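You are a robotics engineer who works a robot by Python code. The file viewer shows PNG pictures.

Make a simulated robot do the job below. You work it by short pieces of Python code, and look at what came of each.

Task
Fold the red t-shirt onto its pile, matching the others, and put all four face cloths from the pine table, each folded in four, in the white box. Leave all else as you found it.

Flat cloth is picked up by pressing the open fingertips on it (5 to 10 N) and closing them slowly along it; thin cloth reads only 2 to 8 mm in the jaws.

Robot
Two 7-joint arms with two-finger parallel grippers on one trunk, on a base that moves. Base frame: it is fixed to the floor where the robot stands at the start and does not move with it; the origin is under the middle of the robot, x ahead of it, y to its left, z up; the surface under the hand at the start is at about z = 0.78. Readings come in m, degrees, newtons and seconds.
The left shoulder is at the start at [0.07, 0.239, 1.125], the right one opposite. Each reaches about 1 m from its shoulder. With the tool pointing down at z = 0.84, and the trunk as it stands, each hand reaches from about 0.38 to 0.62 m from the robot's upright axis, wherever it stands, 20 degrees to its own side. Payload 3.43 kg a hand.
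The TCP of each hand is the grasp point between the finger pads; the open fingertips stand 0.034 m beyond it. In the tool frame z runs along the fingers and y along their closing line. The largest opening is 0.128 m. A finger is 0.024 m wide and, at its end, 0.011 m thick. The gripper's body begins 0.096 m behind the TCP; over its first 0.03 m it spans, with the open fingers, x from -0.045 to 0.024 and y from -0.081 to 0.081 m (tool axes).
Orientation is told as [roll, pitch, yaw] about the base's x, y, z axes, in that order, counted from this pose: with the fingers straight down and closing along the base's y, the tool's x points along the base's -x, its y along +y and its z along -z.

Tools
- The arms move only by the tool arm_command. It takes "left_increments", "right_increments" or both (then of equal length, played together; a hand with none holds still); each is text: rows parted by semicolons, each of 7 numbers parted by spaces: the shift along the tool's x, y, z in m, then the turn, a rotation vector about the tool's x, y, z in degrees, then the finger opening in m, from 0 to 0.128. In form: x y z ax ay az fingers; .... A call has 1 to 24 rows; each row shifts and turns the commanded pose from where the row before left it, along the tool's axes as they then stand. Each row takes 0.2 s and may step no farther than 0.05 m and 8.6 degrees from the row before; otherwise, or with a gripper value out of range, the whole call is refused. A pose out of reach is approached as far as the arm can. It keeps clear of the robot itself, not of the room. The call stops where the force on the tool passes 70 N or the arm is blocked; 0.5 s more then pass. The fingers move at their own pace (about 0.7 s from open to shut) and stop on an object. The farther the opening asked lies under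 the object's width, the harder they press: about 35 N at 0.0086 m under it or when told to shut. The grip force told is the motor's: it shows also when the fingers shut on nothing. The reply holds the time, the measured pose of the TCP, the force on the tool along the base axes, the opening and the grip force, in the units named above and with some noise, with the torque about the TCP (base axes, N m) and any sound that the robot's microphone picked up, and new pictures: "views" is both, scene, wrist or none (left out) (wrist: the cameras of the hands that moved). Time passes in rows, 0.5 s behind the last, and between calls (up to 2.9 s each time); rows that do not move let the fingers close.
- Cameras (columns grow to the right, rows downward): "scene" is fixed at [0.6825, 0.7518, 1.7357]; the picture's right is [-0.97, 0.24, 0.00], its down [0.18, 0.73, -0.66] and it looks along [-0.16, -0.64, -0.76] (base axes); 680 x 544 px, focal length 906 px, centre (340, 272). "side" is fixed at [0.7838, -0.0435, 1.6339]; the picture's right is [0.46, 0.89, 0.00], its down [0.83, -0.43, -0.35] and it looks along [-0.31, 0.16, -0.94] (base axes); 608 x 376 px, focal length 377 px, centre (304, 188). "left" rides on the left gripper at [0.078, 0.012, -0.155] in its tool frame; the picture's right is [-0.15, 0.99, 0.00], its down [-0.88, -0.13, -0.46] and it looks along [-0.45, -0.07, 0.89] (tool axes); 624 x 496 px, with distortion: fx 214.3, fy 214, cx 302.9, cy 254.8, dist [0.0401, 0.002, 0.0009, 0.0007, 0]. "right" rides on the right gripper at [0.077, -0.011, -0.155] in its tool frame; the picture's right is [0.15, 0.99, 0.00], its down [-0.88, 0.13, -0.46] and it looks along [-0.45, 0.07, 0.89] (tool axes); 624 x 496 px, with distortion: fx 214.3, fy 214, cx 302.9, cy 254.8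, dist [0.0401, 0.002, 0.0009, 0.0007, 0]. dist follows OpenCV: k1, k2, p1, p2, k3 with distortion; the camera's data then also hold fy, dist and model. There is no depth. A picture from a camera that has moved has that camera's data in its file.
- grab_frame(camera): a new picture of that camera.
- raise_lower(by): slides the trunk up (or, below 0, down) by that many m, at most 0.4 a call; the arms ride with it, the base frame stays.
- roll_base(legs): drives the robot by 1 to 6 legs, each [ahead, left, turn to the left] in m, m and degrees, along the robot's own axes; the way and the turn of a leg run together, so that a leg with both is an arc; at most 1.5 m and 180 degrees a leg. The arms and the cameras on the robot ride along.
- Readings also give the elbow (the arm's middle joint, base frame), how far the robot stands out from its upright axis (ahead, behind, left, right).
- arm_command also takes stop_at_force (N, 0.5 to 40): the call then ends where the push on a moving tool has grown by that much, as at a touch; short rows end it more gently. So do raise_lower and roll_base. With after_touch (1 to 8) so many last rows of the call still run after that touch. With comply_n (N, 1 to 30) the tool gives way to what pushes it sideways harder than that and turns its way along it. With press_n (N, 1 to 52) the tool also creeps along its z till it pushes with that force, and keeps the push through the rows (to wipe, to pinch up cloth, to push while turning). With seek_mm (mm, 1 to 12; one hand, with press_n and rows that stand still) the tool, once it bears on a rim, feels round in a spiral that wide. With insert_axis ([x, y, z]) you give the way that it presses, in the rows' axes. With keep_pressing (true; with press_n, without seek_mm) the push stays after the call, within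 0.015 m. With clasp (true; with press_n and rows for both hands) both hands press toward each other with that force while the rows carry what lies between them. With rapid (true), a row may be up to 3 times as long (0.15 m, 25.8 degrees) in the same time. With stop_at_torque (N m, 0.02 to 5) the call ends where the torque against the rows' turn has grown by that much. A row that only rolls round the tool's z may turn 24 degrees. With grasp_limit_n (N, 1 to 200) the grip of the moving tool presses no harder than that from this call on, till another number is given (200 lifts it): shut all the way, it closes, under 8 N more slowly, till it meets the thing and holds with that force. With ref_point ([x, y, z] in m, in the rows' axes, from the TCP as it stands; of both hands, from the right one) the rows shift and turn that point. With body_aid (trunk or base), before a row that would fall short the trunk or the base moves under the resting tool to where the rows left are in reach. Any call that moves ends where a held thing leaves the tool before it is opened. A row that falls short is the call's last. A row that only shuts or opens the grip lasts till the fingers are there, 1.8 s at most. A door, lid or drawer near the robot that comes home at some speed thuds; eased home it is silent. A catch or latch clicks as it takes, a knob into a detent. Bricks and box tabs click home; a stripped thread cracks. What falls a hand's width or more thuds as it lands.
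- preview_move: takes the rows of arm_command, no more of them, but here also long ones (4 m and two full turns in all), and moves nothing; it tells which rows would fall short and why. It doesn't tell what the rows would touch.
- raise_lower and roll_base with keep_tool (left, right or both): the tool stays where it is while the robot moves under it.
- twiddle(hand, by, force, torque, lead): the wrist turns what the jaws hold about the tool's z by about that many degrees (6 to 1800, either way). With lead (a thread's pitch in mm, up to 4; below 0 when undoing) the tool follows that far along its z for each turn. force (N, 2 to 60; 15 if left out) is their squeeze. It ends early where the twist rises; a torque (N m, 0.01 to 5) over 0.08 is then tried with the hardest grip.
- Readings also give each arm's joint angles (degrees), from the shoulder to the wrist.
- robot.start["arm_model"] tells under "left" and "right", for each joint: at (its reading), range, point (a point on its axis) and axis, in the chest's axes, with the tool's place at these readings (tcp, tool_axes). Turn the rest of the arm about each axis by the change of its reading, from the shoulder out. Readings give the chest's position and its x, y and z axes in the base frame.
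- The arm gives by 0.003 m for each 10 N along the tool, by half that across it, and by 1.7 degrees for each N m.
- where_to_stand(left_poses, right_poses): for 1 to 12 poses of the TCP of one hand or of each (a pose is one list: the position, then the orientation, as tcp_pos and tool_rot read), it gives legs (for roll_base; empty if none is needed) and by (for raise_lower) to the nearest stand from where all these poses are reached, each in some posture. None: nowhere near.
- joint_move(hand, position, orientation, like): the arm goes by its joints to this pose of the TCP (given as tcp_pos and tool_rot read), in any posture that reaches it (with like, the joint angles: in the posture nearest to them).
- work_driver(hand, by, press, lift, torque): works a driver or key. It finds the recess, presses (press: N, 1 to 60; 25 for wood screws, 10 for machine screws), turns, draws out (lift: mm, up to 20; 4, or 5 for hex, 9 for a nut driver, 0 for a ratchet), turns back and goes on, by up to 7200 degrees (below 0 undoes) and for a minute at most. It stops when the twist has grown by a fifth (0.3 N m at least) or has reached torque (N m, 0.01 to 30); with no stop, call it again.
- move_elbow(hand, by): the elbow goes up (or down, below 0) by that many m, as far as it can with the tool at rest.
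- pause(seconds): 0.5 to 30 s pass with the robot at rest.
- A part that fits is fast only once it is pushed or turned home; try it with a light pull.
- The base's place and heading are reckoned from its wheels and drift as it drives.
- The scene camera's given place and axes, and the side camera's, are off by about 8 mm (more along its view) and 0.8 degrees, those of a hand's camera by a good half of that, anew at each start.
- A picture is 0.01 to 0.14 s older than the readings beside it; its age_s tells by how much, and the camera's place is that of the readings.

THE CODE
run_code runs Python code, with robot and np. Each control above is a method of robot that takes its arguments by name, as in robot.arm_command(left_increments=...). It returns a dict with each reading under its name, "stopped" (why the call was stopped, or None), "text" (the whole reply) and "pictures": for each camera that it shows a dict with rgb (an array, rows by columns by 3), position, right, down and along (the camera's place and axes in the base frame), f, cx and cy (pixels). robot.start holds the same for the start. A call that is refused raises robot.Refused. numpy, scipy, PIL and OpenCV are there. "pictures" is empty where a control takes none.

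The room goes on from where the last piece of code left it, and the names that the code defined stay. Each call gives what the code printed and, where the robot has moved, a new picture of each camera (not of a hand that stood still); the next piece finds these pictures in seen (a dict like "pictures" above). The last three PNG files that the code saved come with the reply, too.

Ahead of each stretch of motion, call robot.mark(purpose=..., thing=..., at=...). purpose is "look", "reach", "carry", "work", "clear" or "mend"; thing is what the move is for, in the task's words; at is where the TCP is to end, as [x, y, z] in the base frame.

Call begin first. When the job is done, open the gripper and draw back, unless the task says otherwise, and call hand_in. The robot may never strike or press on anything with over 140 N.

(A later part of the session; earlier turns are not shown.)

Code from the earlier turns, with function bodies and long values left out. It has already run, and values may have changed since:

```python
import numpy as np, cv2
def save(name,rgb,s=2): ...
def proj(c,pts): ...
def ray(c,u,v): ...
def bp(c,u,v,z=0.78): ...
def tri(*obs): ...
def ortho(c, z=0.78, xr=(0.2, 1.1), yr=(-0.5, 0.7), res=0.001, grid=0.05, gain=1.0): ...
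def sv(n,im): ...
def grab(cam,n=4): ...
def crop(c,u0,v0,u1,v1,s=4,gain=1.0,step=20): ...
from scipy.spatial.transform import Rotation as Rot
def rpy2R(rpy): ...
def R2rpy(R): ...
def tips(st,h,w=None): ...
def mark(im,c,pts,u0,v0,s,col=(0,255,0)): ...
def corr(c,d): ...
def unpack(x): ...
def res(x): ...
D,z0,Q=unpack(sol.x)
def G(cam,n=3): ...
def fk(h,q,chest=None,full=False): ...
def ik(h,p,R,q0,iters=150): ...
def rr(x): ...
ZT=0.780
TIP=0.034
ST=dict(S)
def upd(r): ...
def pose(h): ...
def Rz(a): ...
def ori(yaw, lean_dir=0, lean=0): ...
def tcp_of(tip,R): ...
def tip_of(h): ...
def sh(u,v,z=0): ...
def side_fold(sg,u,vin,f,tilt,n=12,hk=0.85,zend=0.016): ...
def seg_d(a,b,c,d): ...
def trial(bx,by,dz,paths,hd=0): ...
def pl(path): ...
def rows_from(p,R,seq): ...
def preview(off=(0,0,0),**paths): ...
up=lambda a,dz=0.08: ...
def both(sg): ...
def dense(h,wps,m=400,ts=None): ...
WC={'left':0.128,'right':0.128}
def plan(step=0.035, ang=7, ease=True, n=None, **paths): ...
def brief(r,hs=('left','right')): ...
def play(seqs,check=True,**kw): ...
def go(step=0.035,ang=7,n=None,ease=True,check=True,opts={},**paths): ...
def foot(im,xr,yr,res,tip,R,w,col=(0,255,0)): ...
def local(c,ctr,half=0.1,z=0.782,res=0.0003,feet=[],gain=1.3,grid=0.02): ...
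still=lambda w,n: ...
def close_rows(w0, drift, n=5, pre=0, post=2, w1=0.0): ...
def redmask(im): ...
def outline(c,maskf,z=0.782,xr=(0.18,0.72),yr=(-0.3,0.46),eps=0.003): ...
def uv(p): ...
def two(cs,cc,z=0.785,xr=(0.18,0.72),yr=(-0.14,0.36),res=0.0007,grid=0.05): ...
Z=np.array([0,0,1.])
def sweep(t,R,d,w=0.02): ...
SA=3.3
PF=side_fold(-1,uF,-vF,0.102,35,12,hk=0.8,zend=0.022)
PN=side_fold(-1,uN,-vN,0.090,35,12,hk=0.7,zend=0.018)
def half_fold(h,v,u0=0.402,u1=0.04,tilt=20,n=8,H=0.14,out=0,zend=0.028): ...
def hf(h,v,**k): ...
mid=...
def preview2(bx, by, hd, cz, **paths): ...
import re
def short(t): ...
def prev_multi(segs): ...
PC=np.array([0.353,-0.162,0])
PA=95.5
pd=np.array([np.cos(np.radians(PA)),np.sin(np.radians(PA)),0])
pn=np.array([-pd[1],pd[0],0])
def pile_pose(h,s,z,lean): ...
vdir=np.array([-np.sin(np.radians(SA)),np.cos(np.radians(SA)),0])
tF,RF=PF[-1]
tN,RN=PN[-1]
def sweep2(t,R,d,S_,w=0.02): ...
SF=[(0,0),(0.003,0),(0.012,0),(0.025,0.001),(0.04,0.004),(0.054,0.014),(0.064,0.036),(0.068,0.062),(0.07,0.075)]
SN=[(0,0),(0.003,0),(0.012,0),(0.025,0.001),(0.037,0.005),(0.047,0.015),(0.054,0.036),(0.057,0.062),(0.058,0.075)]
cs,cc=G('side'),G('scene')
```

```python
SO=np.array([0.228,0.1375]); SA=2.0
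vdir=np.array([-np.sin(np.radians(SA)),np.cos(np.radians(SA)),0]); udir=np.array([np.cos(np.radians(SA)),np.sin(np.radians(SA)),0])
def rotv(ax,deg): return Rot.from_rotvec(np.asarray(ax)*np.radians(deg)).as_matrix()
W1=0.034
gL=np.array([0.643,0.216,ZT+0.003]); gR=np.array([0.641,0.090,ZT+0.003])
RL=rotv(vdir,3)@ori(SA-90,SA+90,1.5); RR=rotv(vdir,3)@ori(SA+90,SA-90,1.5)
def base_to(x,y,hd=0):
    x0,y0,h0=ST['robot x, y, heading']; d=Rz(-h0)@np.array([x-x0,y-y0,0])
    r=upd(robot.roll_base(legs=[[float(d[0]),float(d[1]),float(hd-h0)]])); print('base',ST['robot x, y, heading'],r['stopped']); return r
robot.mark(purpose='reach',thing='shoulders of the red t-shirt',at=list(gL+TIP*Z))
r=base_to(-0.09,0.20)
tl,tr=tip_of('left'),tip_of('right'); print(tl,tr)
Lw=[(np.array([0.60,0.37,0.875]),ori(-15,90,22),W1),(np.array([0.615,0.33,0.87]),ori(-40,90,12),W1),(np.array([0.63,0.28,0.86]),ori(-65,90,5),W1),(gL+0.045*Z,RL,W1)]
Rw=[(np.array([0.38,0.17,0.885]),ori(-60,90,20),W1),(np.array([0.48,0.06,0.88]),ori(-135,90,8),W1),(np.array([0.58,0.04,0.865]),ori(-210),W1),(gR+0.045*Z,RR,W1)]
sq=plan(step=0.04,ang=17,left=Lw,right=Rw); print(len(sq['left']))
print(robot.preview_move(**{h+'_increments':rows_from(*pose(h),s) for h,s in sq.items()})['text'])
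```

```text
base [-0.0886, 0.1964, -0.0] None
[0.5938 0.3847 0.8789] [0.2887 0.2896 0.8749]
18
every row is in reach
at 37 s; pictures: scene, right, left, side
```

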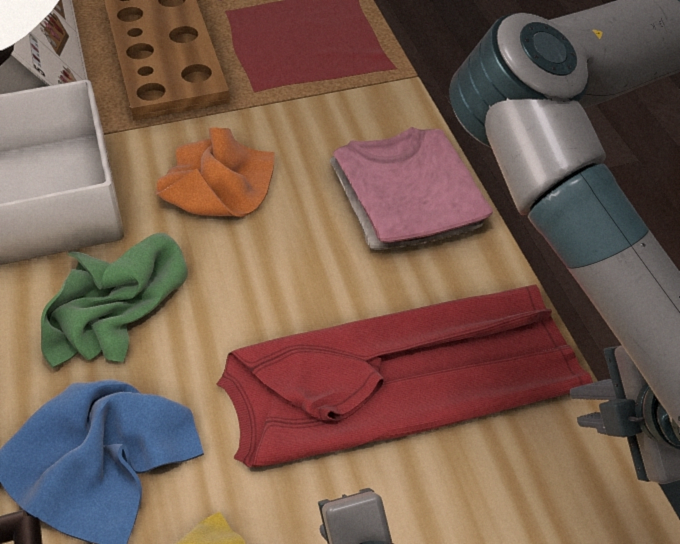

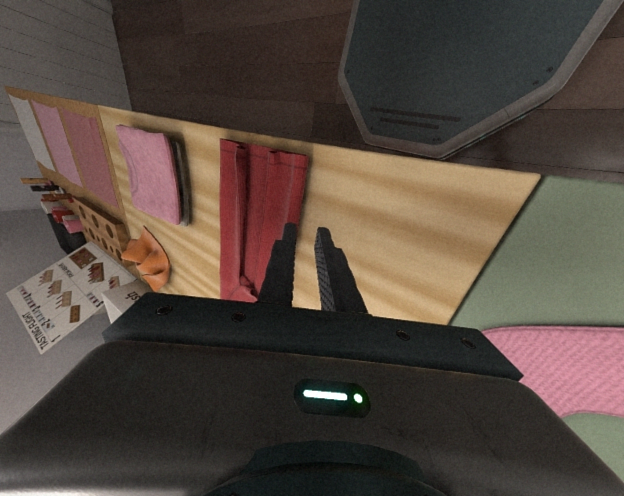

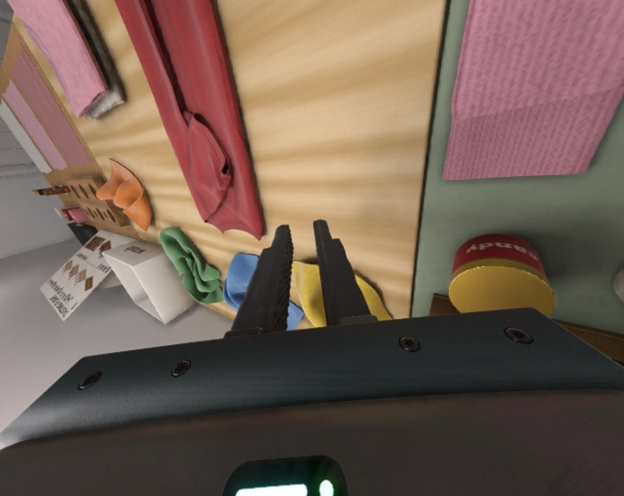

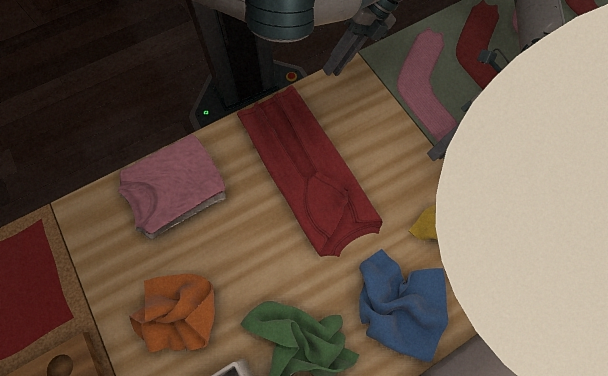

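```python
r=play(sq,rapid=True)
print(ST['left_joint angles'],ST['right_joint angles'])
cl,cr=G('left'),G('right')
sv('b.png',np.hstack([local(cl,gL,z=0.784,feet=[(gL,RL,W1)],gain=1.5),local(cr,gR,z=0.784,feet=[(gR,RR,W1)],gain=1.7)]))
```

```text
t=42.3 stopped=None
 left tip [0.6431 0.216  0.8274] rot [ -3.2  -1.5 -87.9] F [ 0.3  0.4 -0.5] w 0.0348 g 0
 right tip [0.6416 0.09   0.8283] rot [ 2.8 -1.5 92. ] F [0.3 0.2 0.3] w 0.0347 g 0
[86.5, 7.4, -86.7, 57.1, 88.7, -91.1, -38.3] [104.8, 12.5, -126.4, 65.4, -58.2, 68.8, 129.3]
at 42 s; pictures: scene, right, left, side, b.png
```

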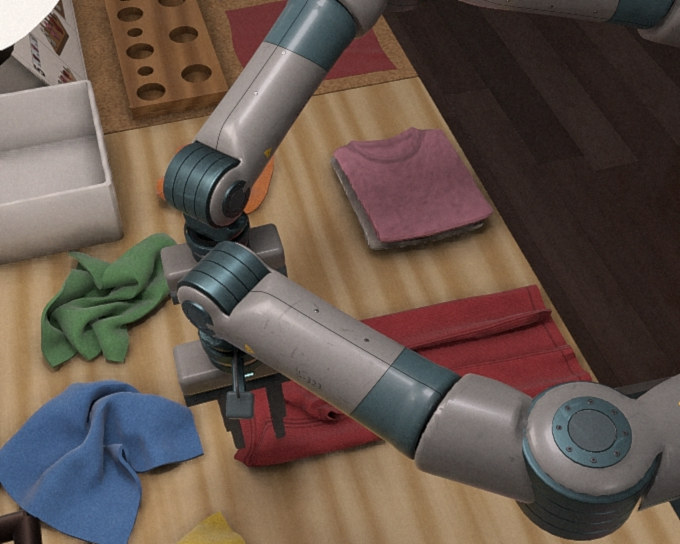

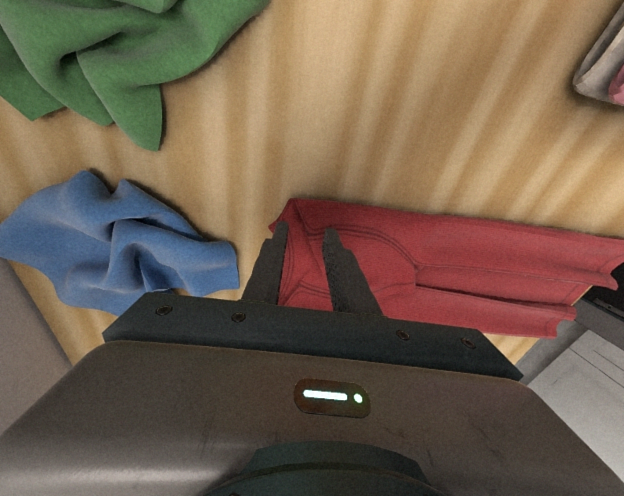

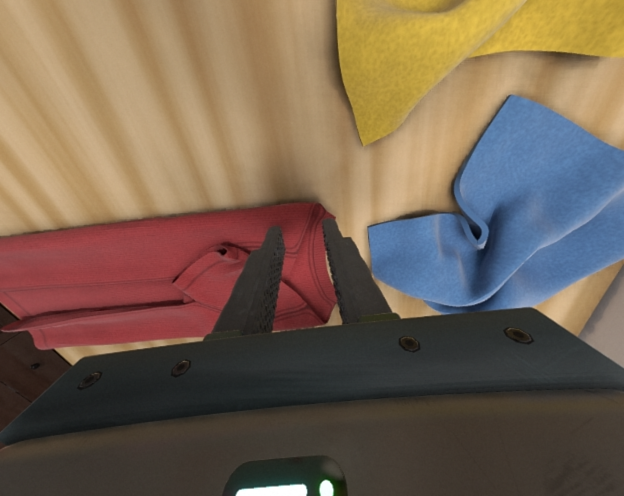

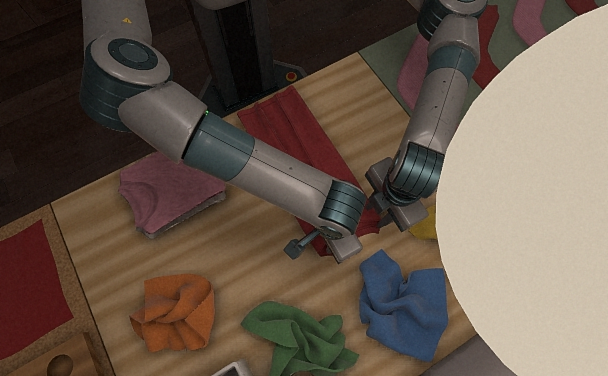

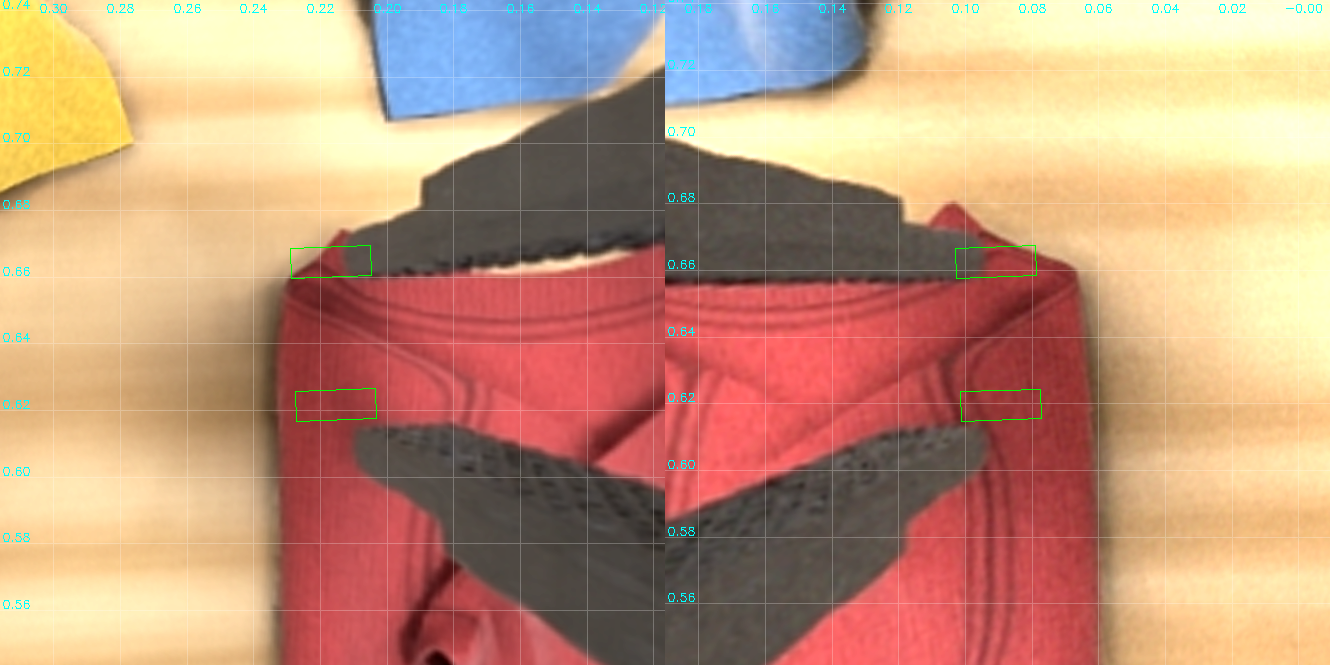

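```python
gL=gL+[-0.002,-0.002,0]; gR=gR+[-0.001,-0.002,0]
r=go(step=0.02,left=[(gL+[0,0,0.005],RL,W1)],right=[(gR+[0,0,0.005],RR,W1)])
r=upd(robot.arm_command(left_increments=close_rows(W1,-0.014,pre=5),right_increments=close_rows(W1,0.014,pre=5),press_n=8)); brief(r)
WC['left']=WC['right']=0.0
cl,cr=G('left'),G('right')
sv('b.png',np.hstack([crop(cl,220,150,380,310,4,1.5),crop(cr,220,150,380,310,4,2)]))
cs,cc=G('side'),G('scene'); sv('a.png',two(cs,cc))
```

```text
t=43.6 stopped=None
 left tip [0.6413 0.2143 0.7889] rot [ -2.9  -1.6 -87.9] F [ 0.6  0.4 -0.3] w 0.0348 g 0
 right tip [0.6395 0.0878 0.7888] rot [ 3.  -1.5 92. ] F [0.1 0.2 0.3] w 0.0347 g 0
t=46.6 stopped=None
 left tip [0.6276 0.2135 0.7844] rot [ -2.7  -1.5 -87.7] F [2.5 0.  6.9] w 0.0085 g 6
 right tip [0.6255 0.0886 0.7839] rot [ 2.8 -1.6 92.1] F [1.5 0.5 7.9] w 0.0024 g 22
at 47 s; pictures: scene, right, left, side, b.png, a.png
```

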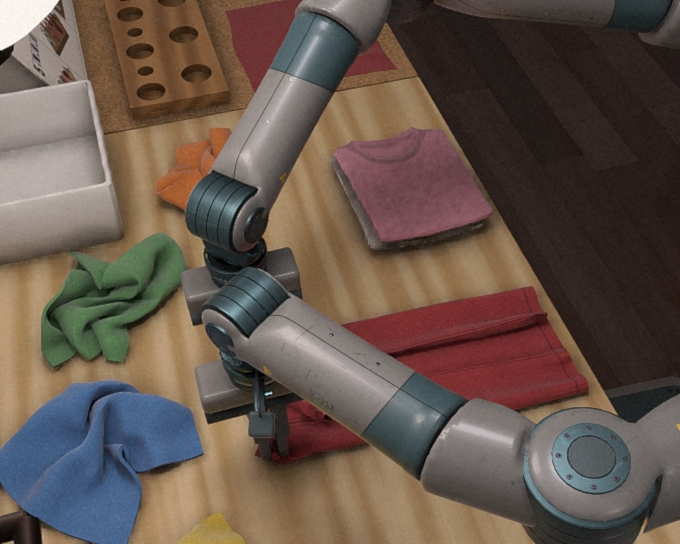

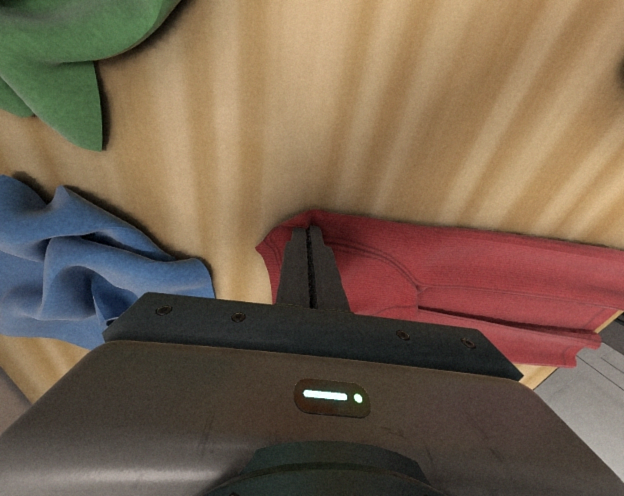

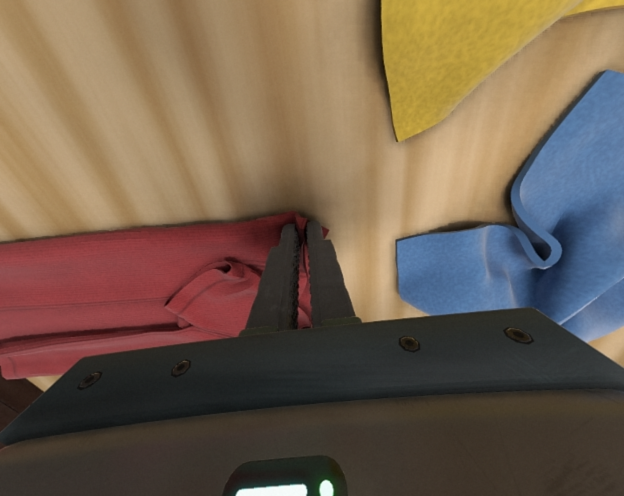

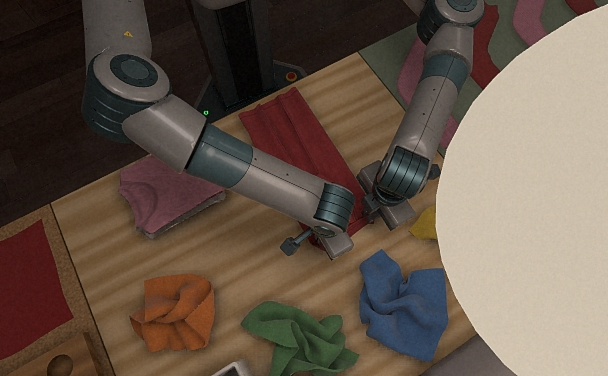

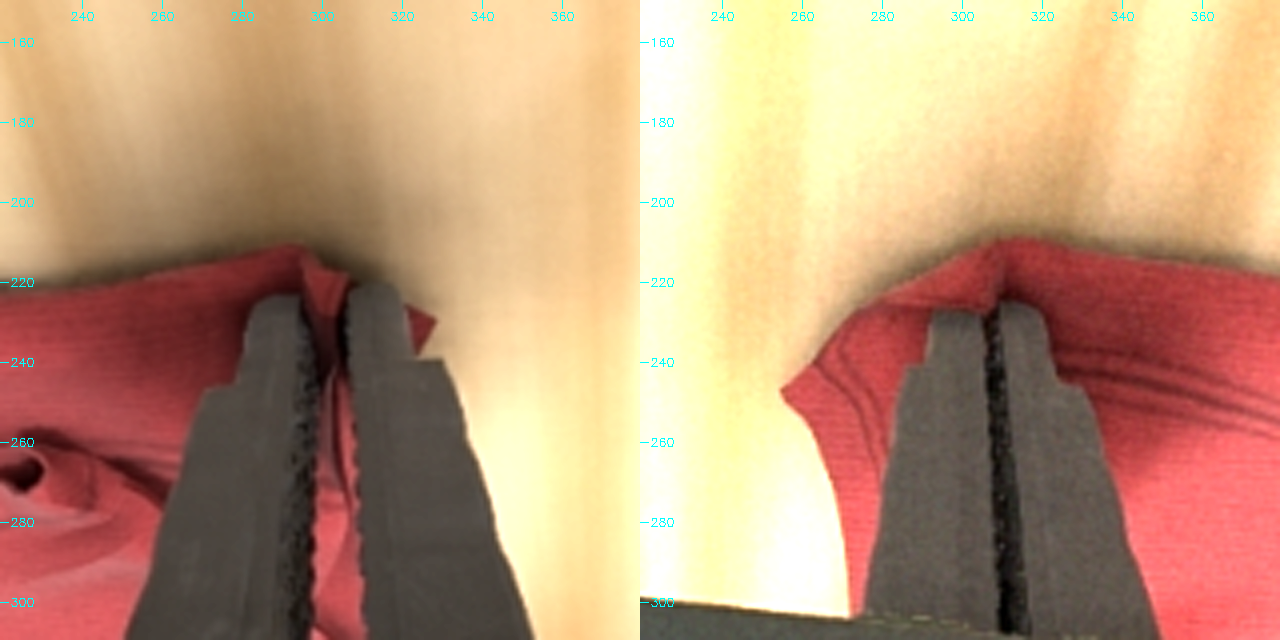

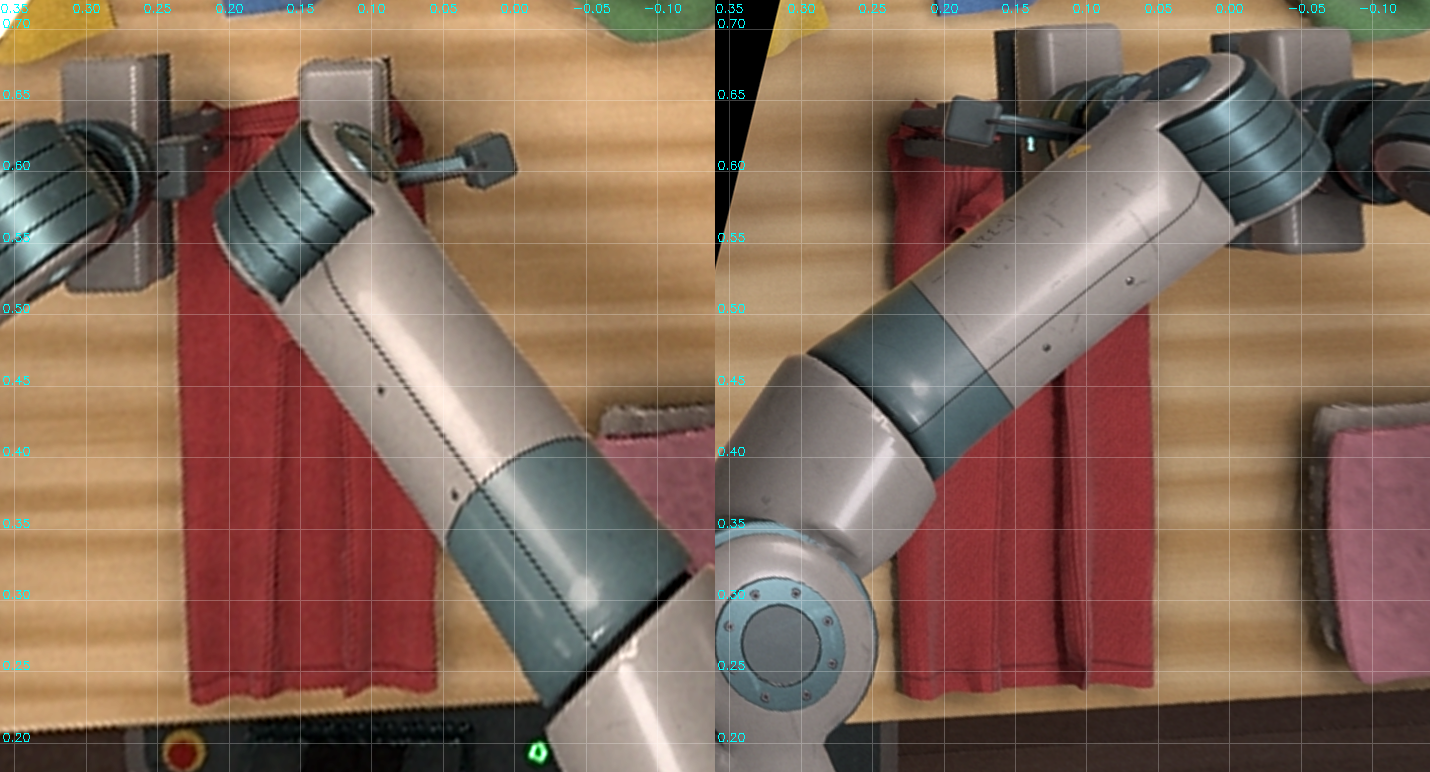

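```python
r=upd(robot.pause(seconds=0.5)); brief(r)
cl,cr=G('left',5),G('right',5)
sv('b.png',np.hstack([crop(cl,240,190,360,330,6,1.6,10),crop(cr,240,190,360,330,6,2,10)]))
cs,cc=G('side'),G('scene')
sv('a.png',np.hstack([crop(cs,290,180,400,280,7,1.8),crop(cc,225,385,325,485,7,1.4)]))
```

```text
t=47.2 stopped=None
 left tip [0.6275 0.2135 0.7845] rot [ -2.7  -1.6 -87.7] F [ 2.4 -0.4  6.9] w 0.0085 g 6
 right tip [0.6256 0.0886 0.7839] rot [ 2.8 -1.6 92.1] F [1.2 0.6 7.9] w 0.0024 g 23
at 47 s; pictures: scene, side, b.png, a.png
```

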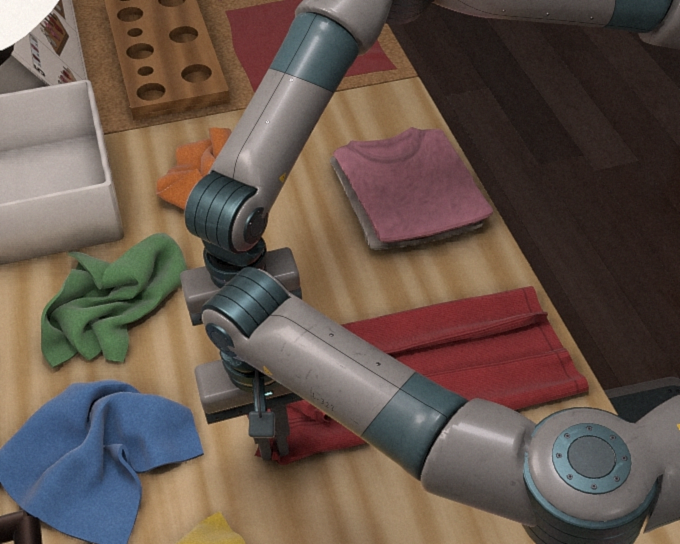

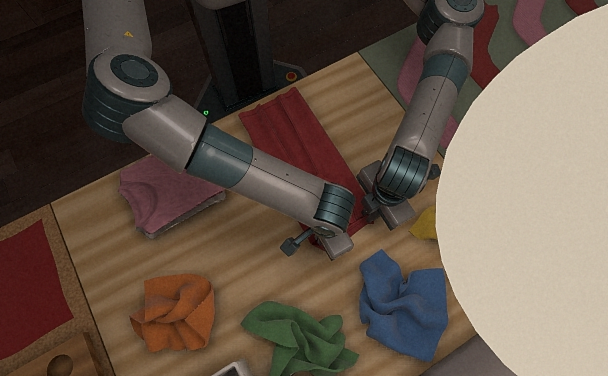

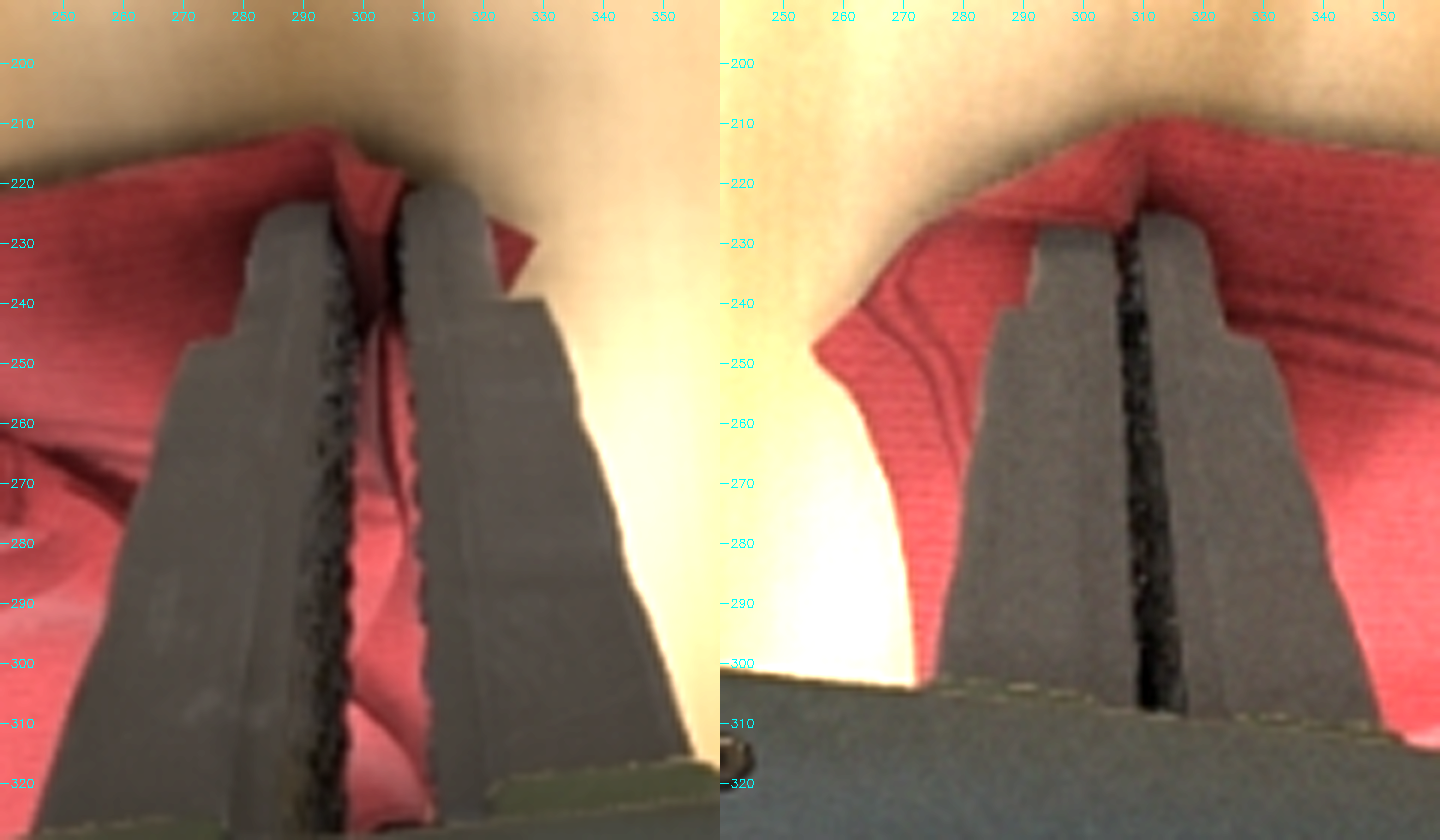

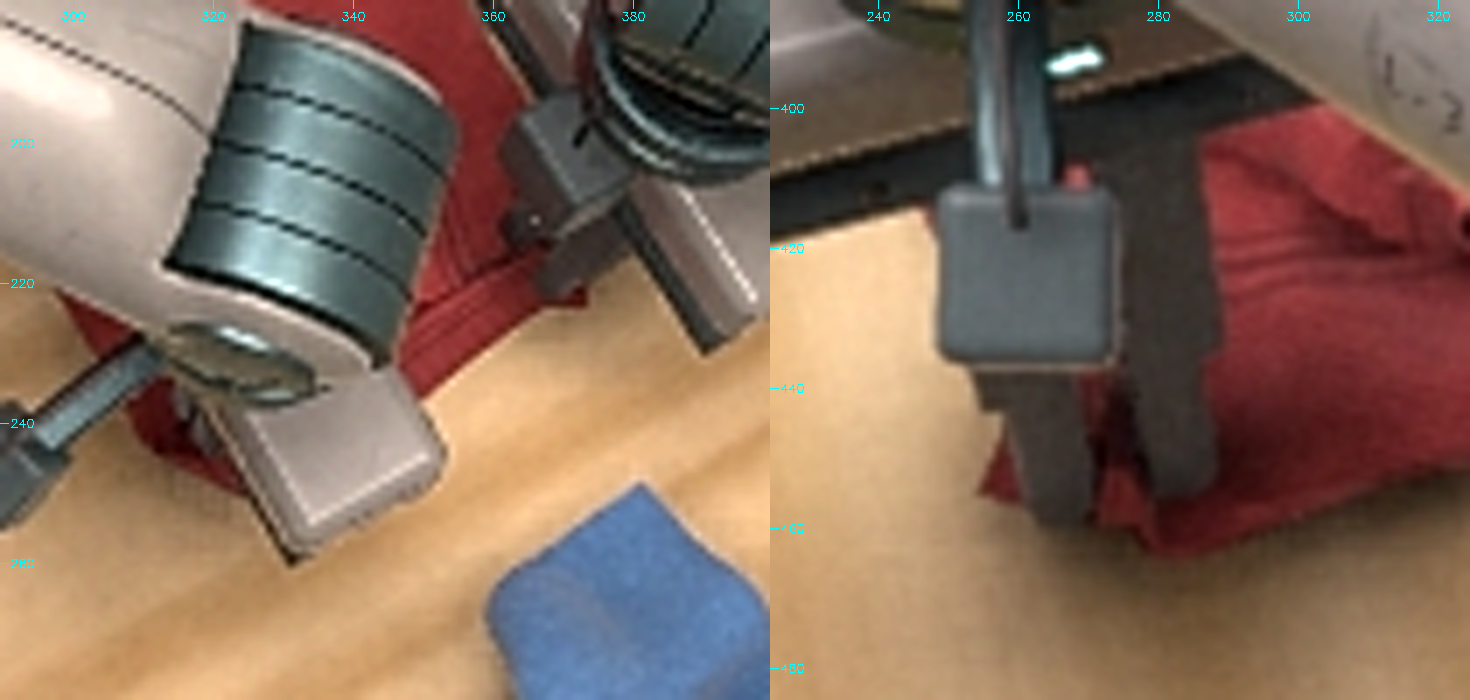

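```python
tl0,tr0=tip_of('left'),tip_of('right')
def hp(h,du,z,tilt,out=1.5):
    t0=tl0 if h=='left' else tr0; sg=1 if h=='left' else -1
    p=t0+udir*du; p[2]=ZT+z
    return (p,rotv(vdir,-tilt)@ori(SA-sg*90,SA+sg*90,out),0.0)
robot.mark(purpose='work',thing='fold the red t-shirt in half, collar end over the hem',at=[0.26,0.14,0.84])
A=[(-0.003,0.025,-3),(-0.015,0.06,-2),(-0.042,0.10,0),(-0.088,0.135,5)]
r=go(step=0.024,ang=5,left=[hp('left',*a) for a in A],right=[hp('right',*a) for a in A])
cl,cr=G('left'),G('right')
sv('b.png',np.hstack([crop(cl,180,130,420,330,3,1.5),crop(cr,180,130,420,330,3,2)]))
```

```text
t=49.7 stopped=None
 left tip [0.5393 0.2104 0.9104] rot [  4.7  -1.5 -88.3] F [ 0.6  0.2 -0.3] w 0.0040 g 30
 right tip [0.5377 0.0853 0.9111] rot [-4.4 -1.2 91.9] F [ 0.5 -0.1 -0.2] w 0.0024 g 24
at 50 s; pictures: scene, right, left, side, b.png
```

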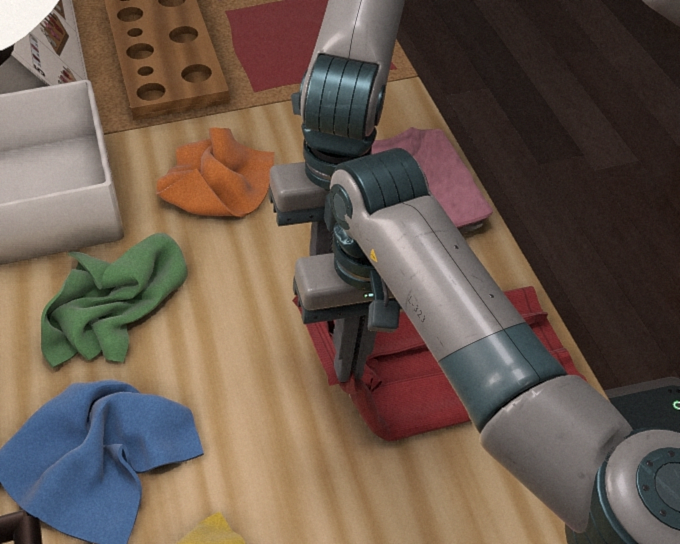

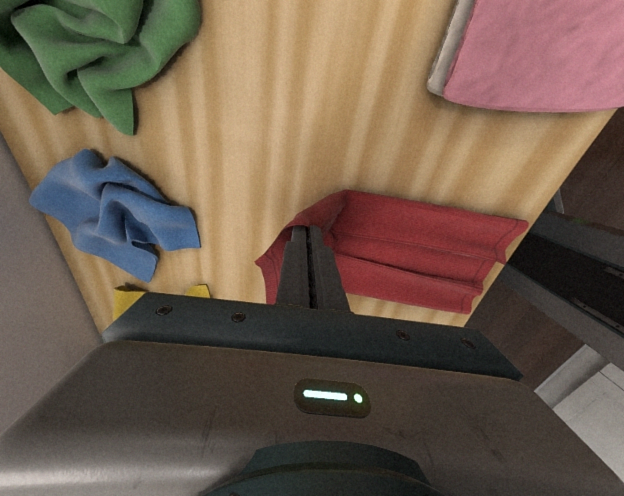

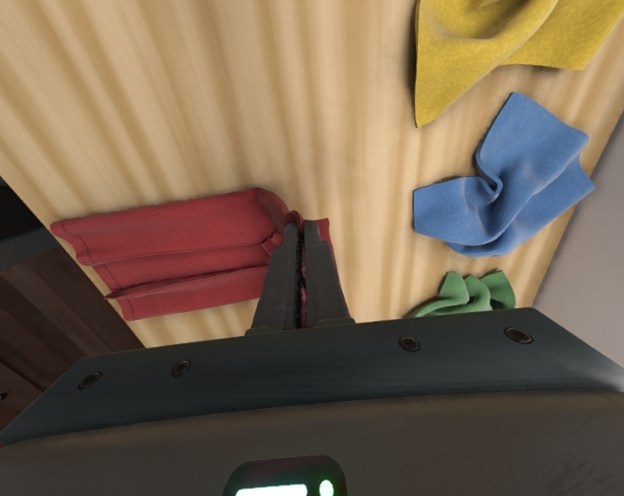

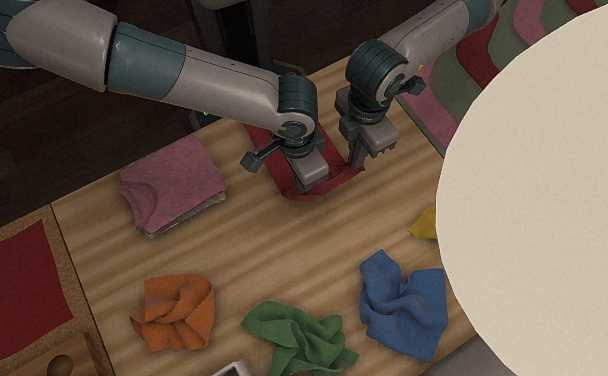

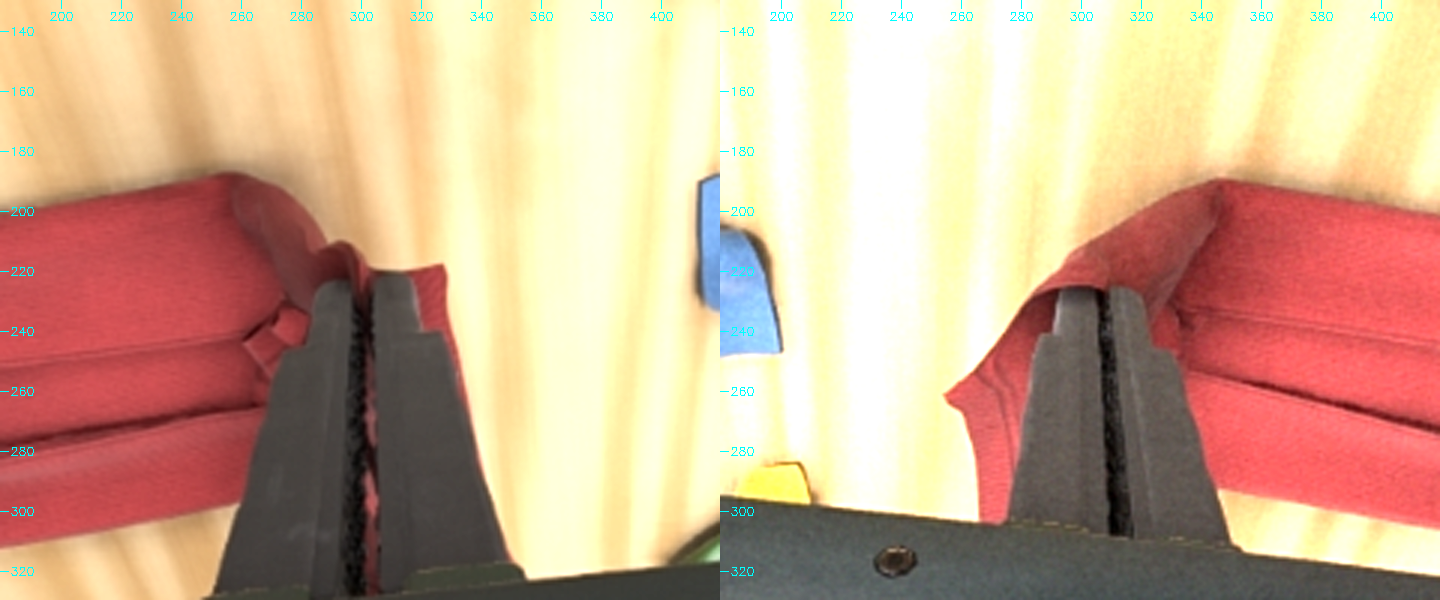

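```python
x0,y0,h0=ST['robot x, y, heading']
r=base_to(x0-0.18,y0-0.006); brief(r)
cs,cc=G('side'),G('scene'); sv('a.png',two(cs,cc,xr=(0.18,0.6),yr=(-0.05,0.35),res=0.00055))
cl,cr=G('left'),G('right')
sv('b.png',np.hstack([crop(cl,180,130,420,330,3,1.5),crop(cr,180,130,420,330,3,2)]))
```

```text
base [-0.2621, 0.1898, -0.1] None
t=52.1 stopped=None
 left tip [0.364  0.2023 0.9098] rot [  4.7  -1.5 -88.4] F [ 0.3  0.2 -0.4] w 0.0040 g 30
 right tip [0.3631 0.077  0.9109] rot [-4.5 -1.2 91.9] F [ 0.3  0.1 -0.1] w 0.0024 g 23
at 52 s; pictures: scene, right, left, side, a.png, b.png
```

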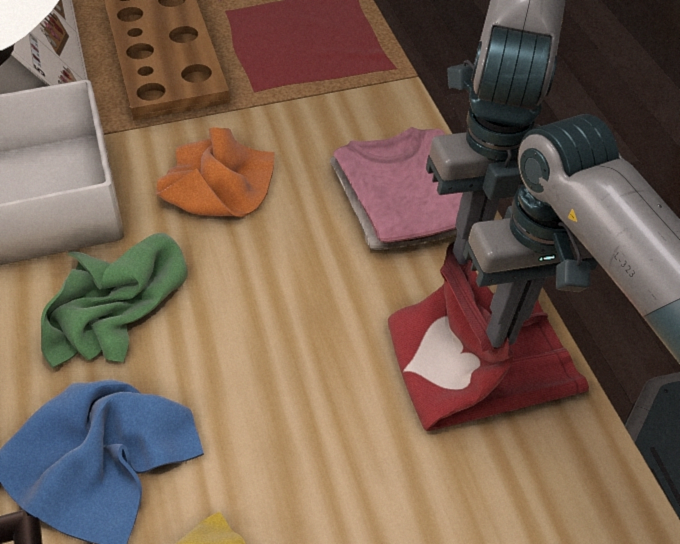

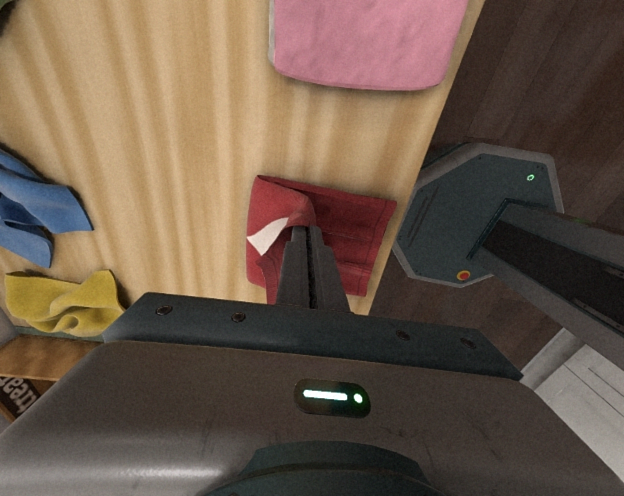

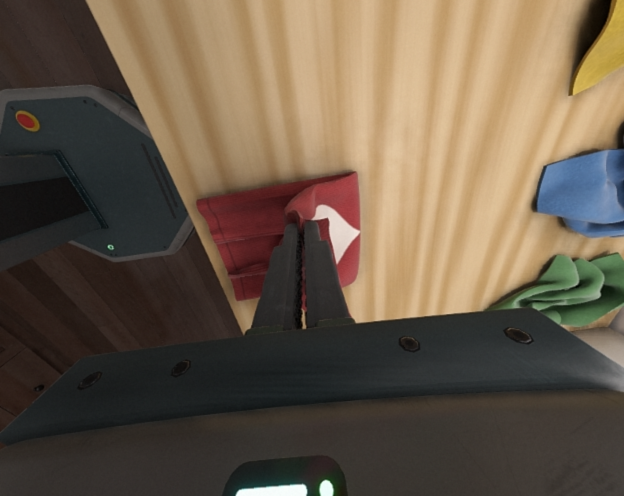

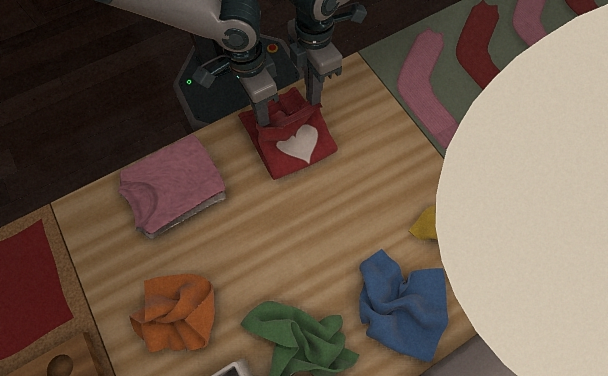

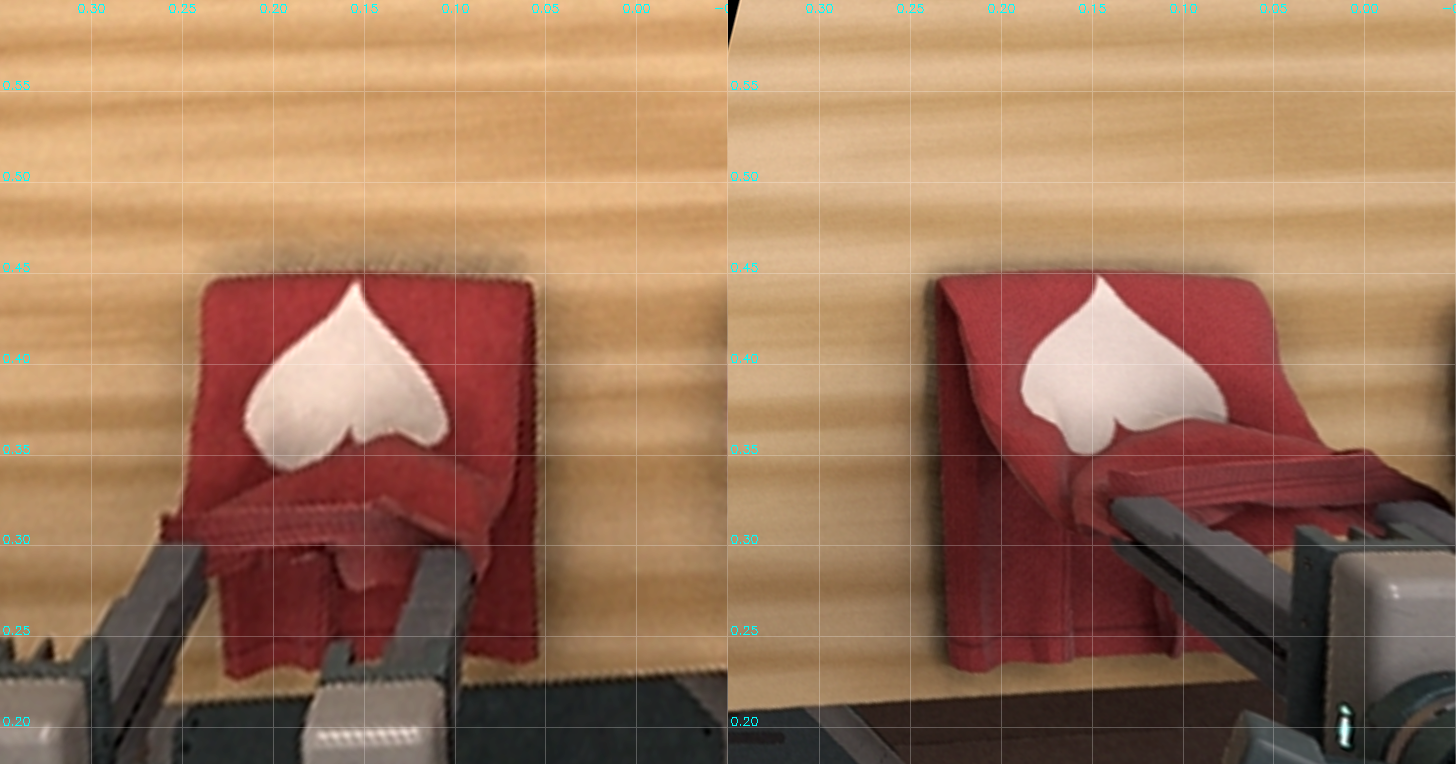

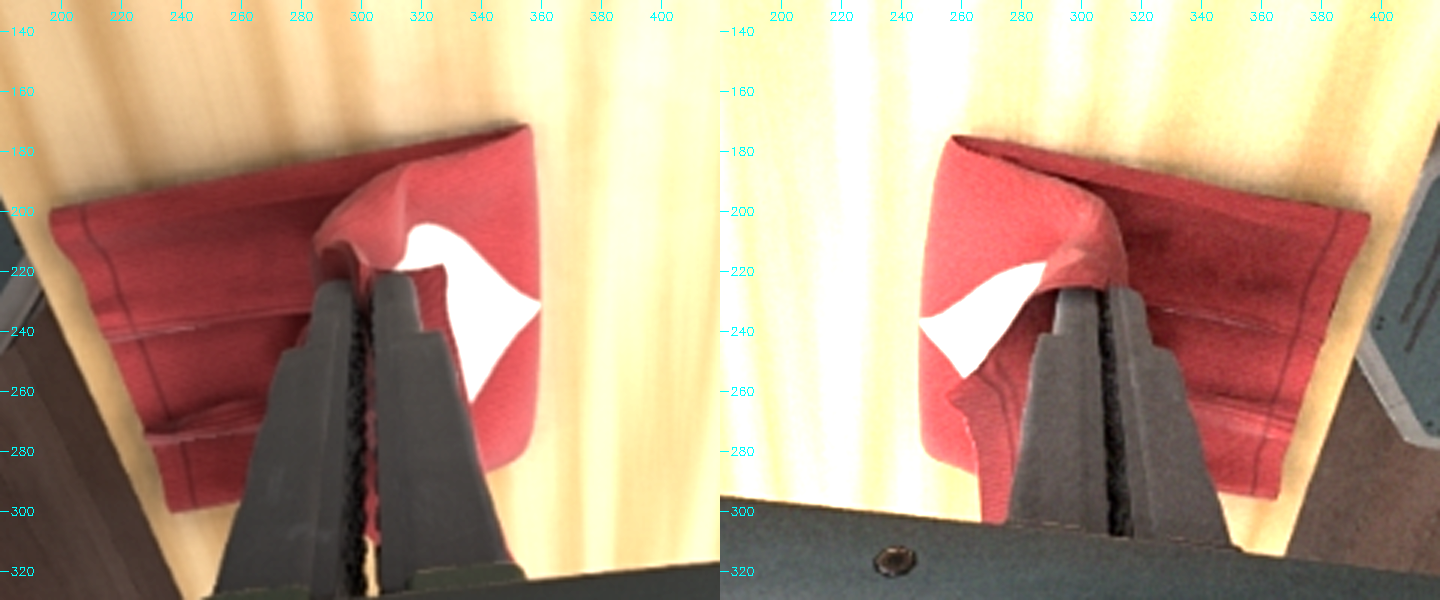

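```python
print('blue corner',bp(cl,543,167,0.783),bp(cr,93,230,0.783),'yellow',bp(cl,570,96,0.783),bp(cr,110,270,0.783),Q['bl'],Q['ye'])
print('hem L',bp(cl,196,199.5,0.785),'hem R',bp(cr,396,200.5,0.785), 'scene',bp(cc,588,392,0.785))
def hq(h,x,z,tilt,out=1.5):
    sg=1 if h=='left' else -1; y={'left':0.2025,'right':0.0775}[h]+(x-0.364)*0.03
    return (np.array([x,y,ZT+z]),rotv(vdir,-tilt)@ori(SA-sg*90,SA+sg*90,out),0.0)
for T_ in(30,35,40):
    B=[(0.325,0.10,T_*0.45),(0.293,0.06,T_*0.75),(0.274,0.026,T_),(0.235,0.028,T_),(0.215,0.06,T_*0.9)]
    print(T_,short(preview(left=[hq('left',*b) for b in B],right=[hq('right',*b) for b in B])))
```

```text
blue corner [0.7064 0.194  0.783 ] [0.7098 0.1948 0.783 ] yellow [0.701  0.2719 0.783 ] [0.7015 0.2732 0.783 ] [0.7087 0.2022 0.7822] [0.7014 0.2802 0.7824]
hem L [0.2342 0.2196 0.785 ] hem R [0.2441 0.0498 0.785 ] scene [0.2354 0.2306 0.785 ]
30 r:row 5 (row 5: joint 4, 6, 7 at its end 0.03 
35 r:row 5 (row 5: joint 4, 6, 7 at its end 0.039
40 r:row 4, 5 (row 4: joint 4, 7 at its end 0.014
at 52 s; pictures: scene, side
```

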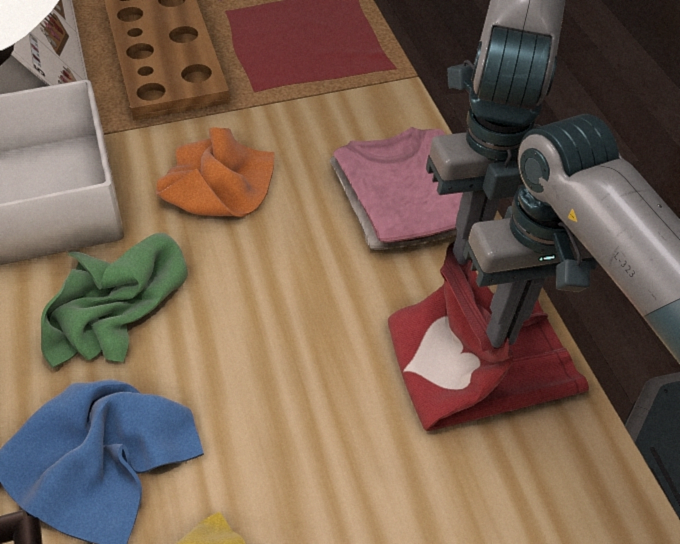

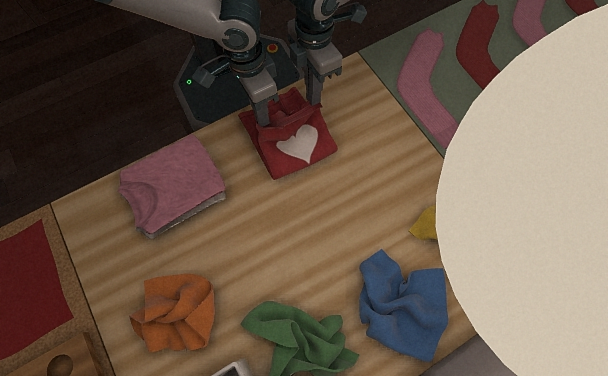

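```python
OFF=np.array([0.0,-0.007,0.0])
def G(cam,n=3):
    c=corr(grab(cam,n),D[cam])
    if cam in('side','scene'): c['position']=c['position']+OFF
    return c
B=[(0.325,0.102,16),(0.293,0.062,27),(0.274,0.028,35)]
r=go(step=0.02,ang=5,left=[hq('left',*b) for b in B],right=[hq('right',*b) for b in B])
cs,cc=G('side'),G('scene'); sv('a.png',two(cs,cc,z=0.795,xr=(0.15,0.5),yr=(-0.02,0.3),res=0.00045))
cl,cr=G('left'),G('right')
sv('b.png',np.hstack([crop(cl,200,130,440,330,3,1.5),crop(cr,170,130,410,330,3,1.8)]))
```

```text
t=56.1 stopped=None
 left tip [0.2737 0.1996 0.8085] rot [ 34.9  -1.4 -89. ] F [ 0.2 -0.4  0.6] w 0.0039 g 30
 right tip [0.2735 0.0746 0.8079] rot [-35.   -1.2  92.9] F [ 1.8 -0.3  0.7] w 0.0024 g 23
at 56 s; pictures: scene, right, left, side, a.png, b.png
```

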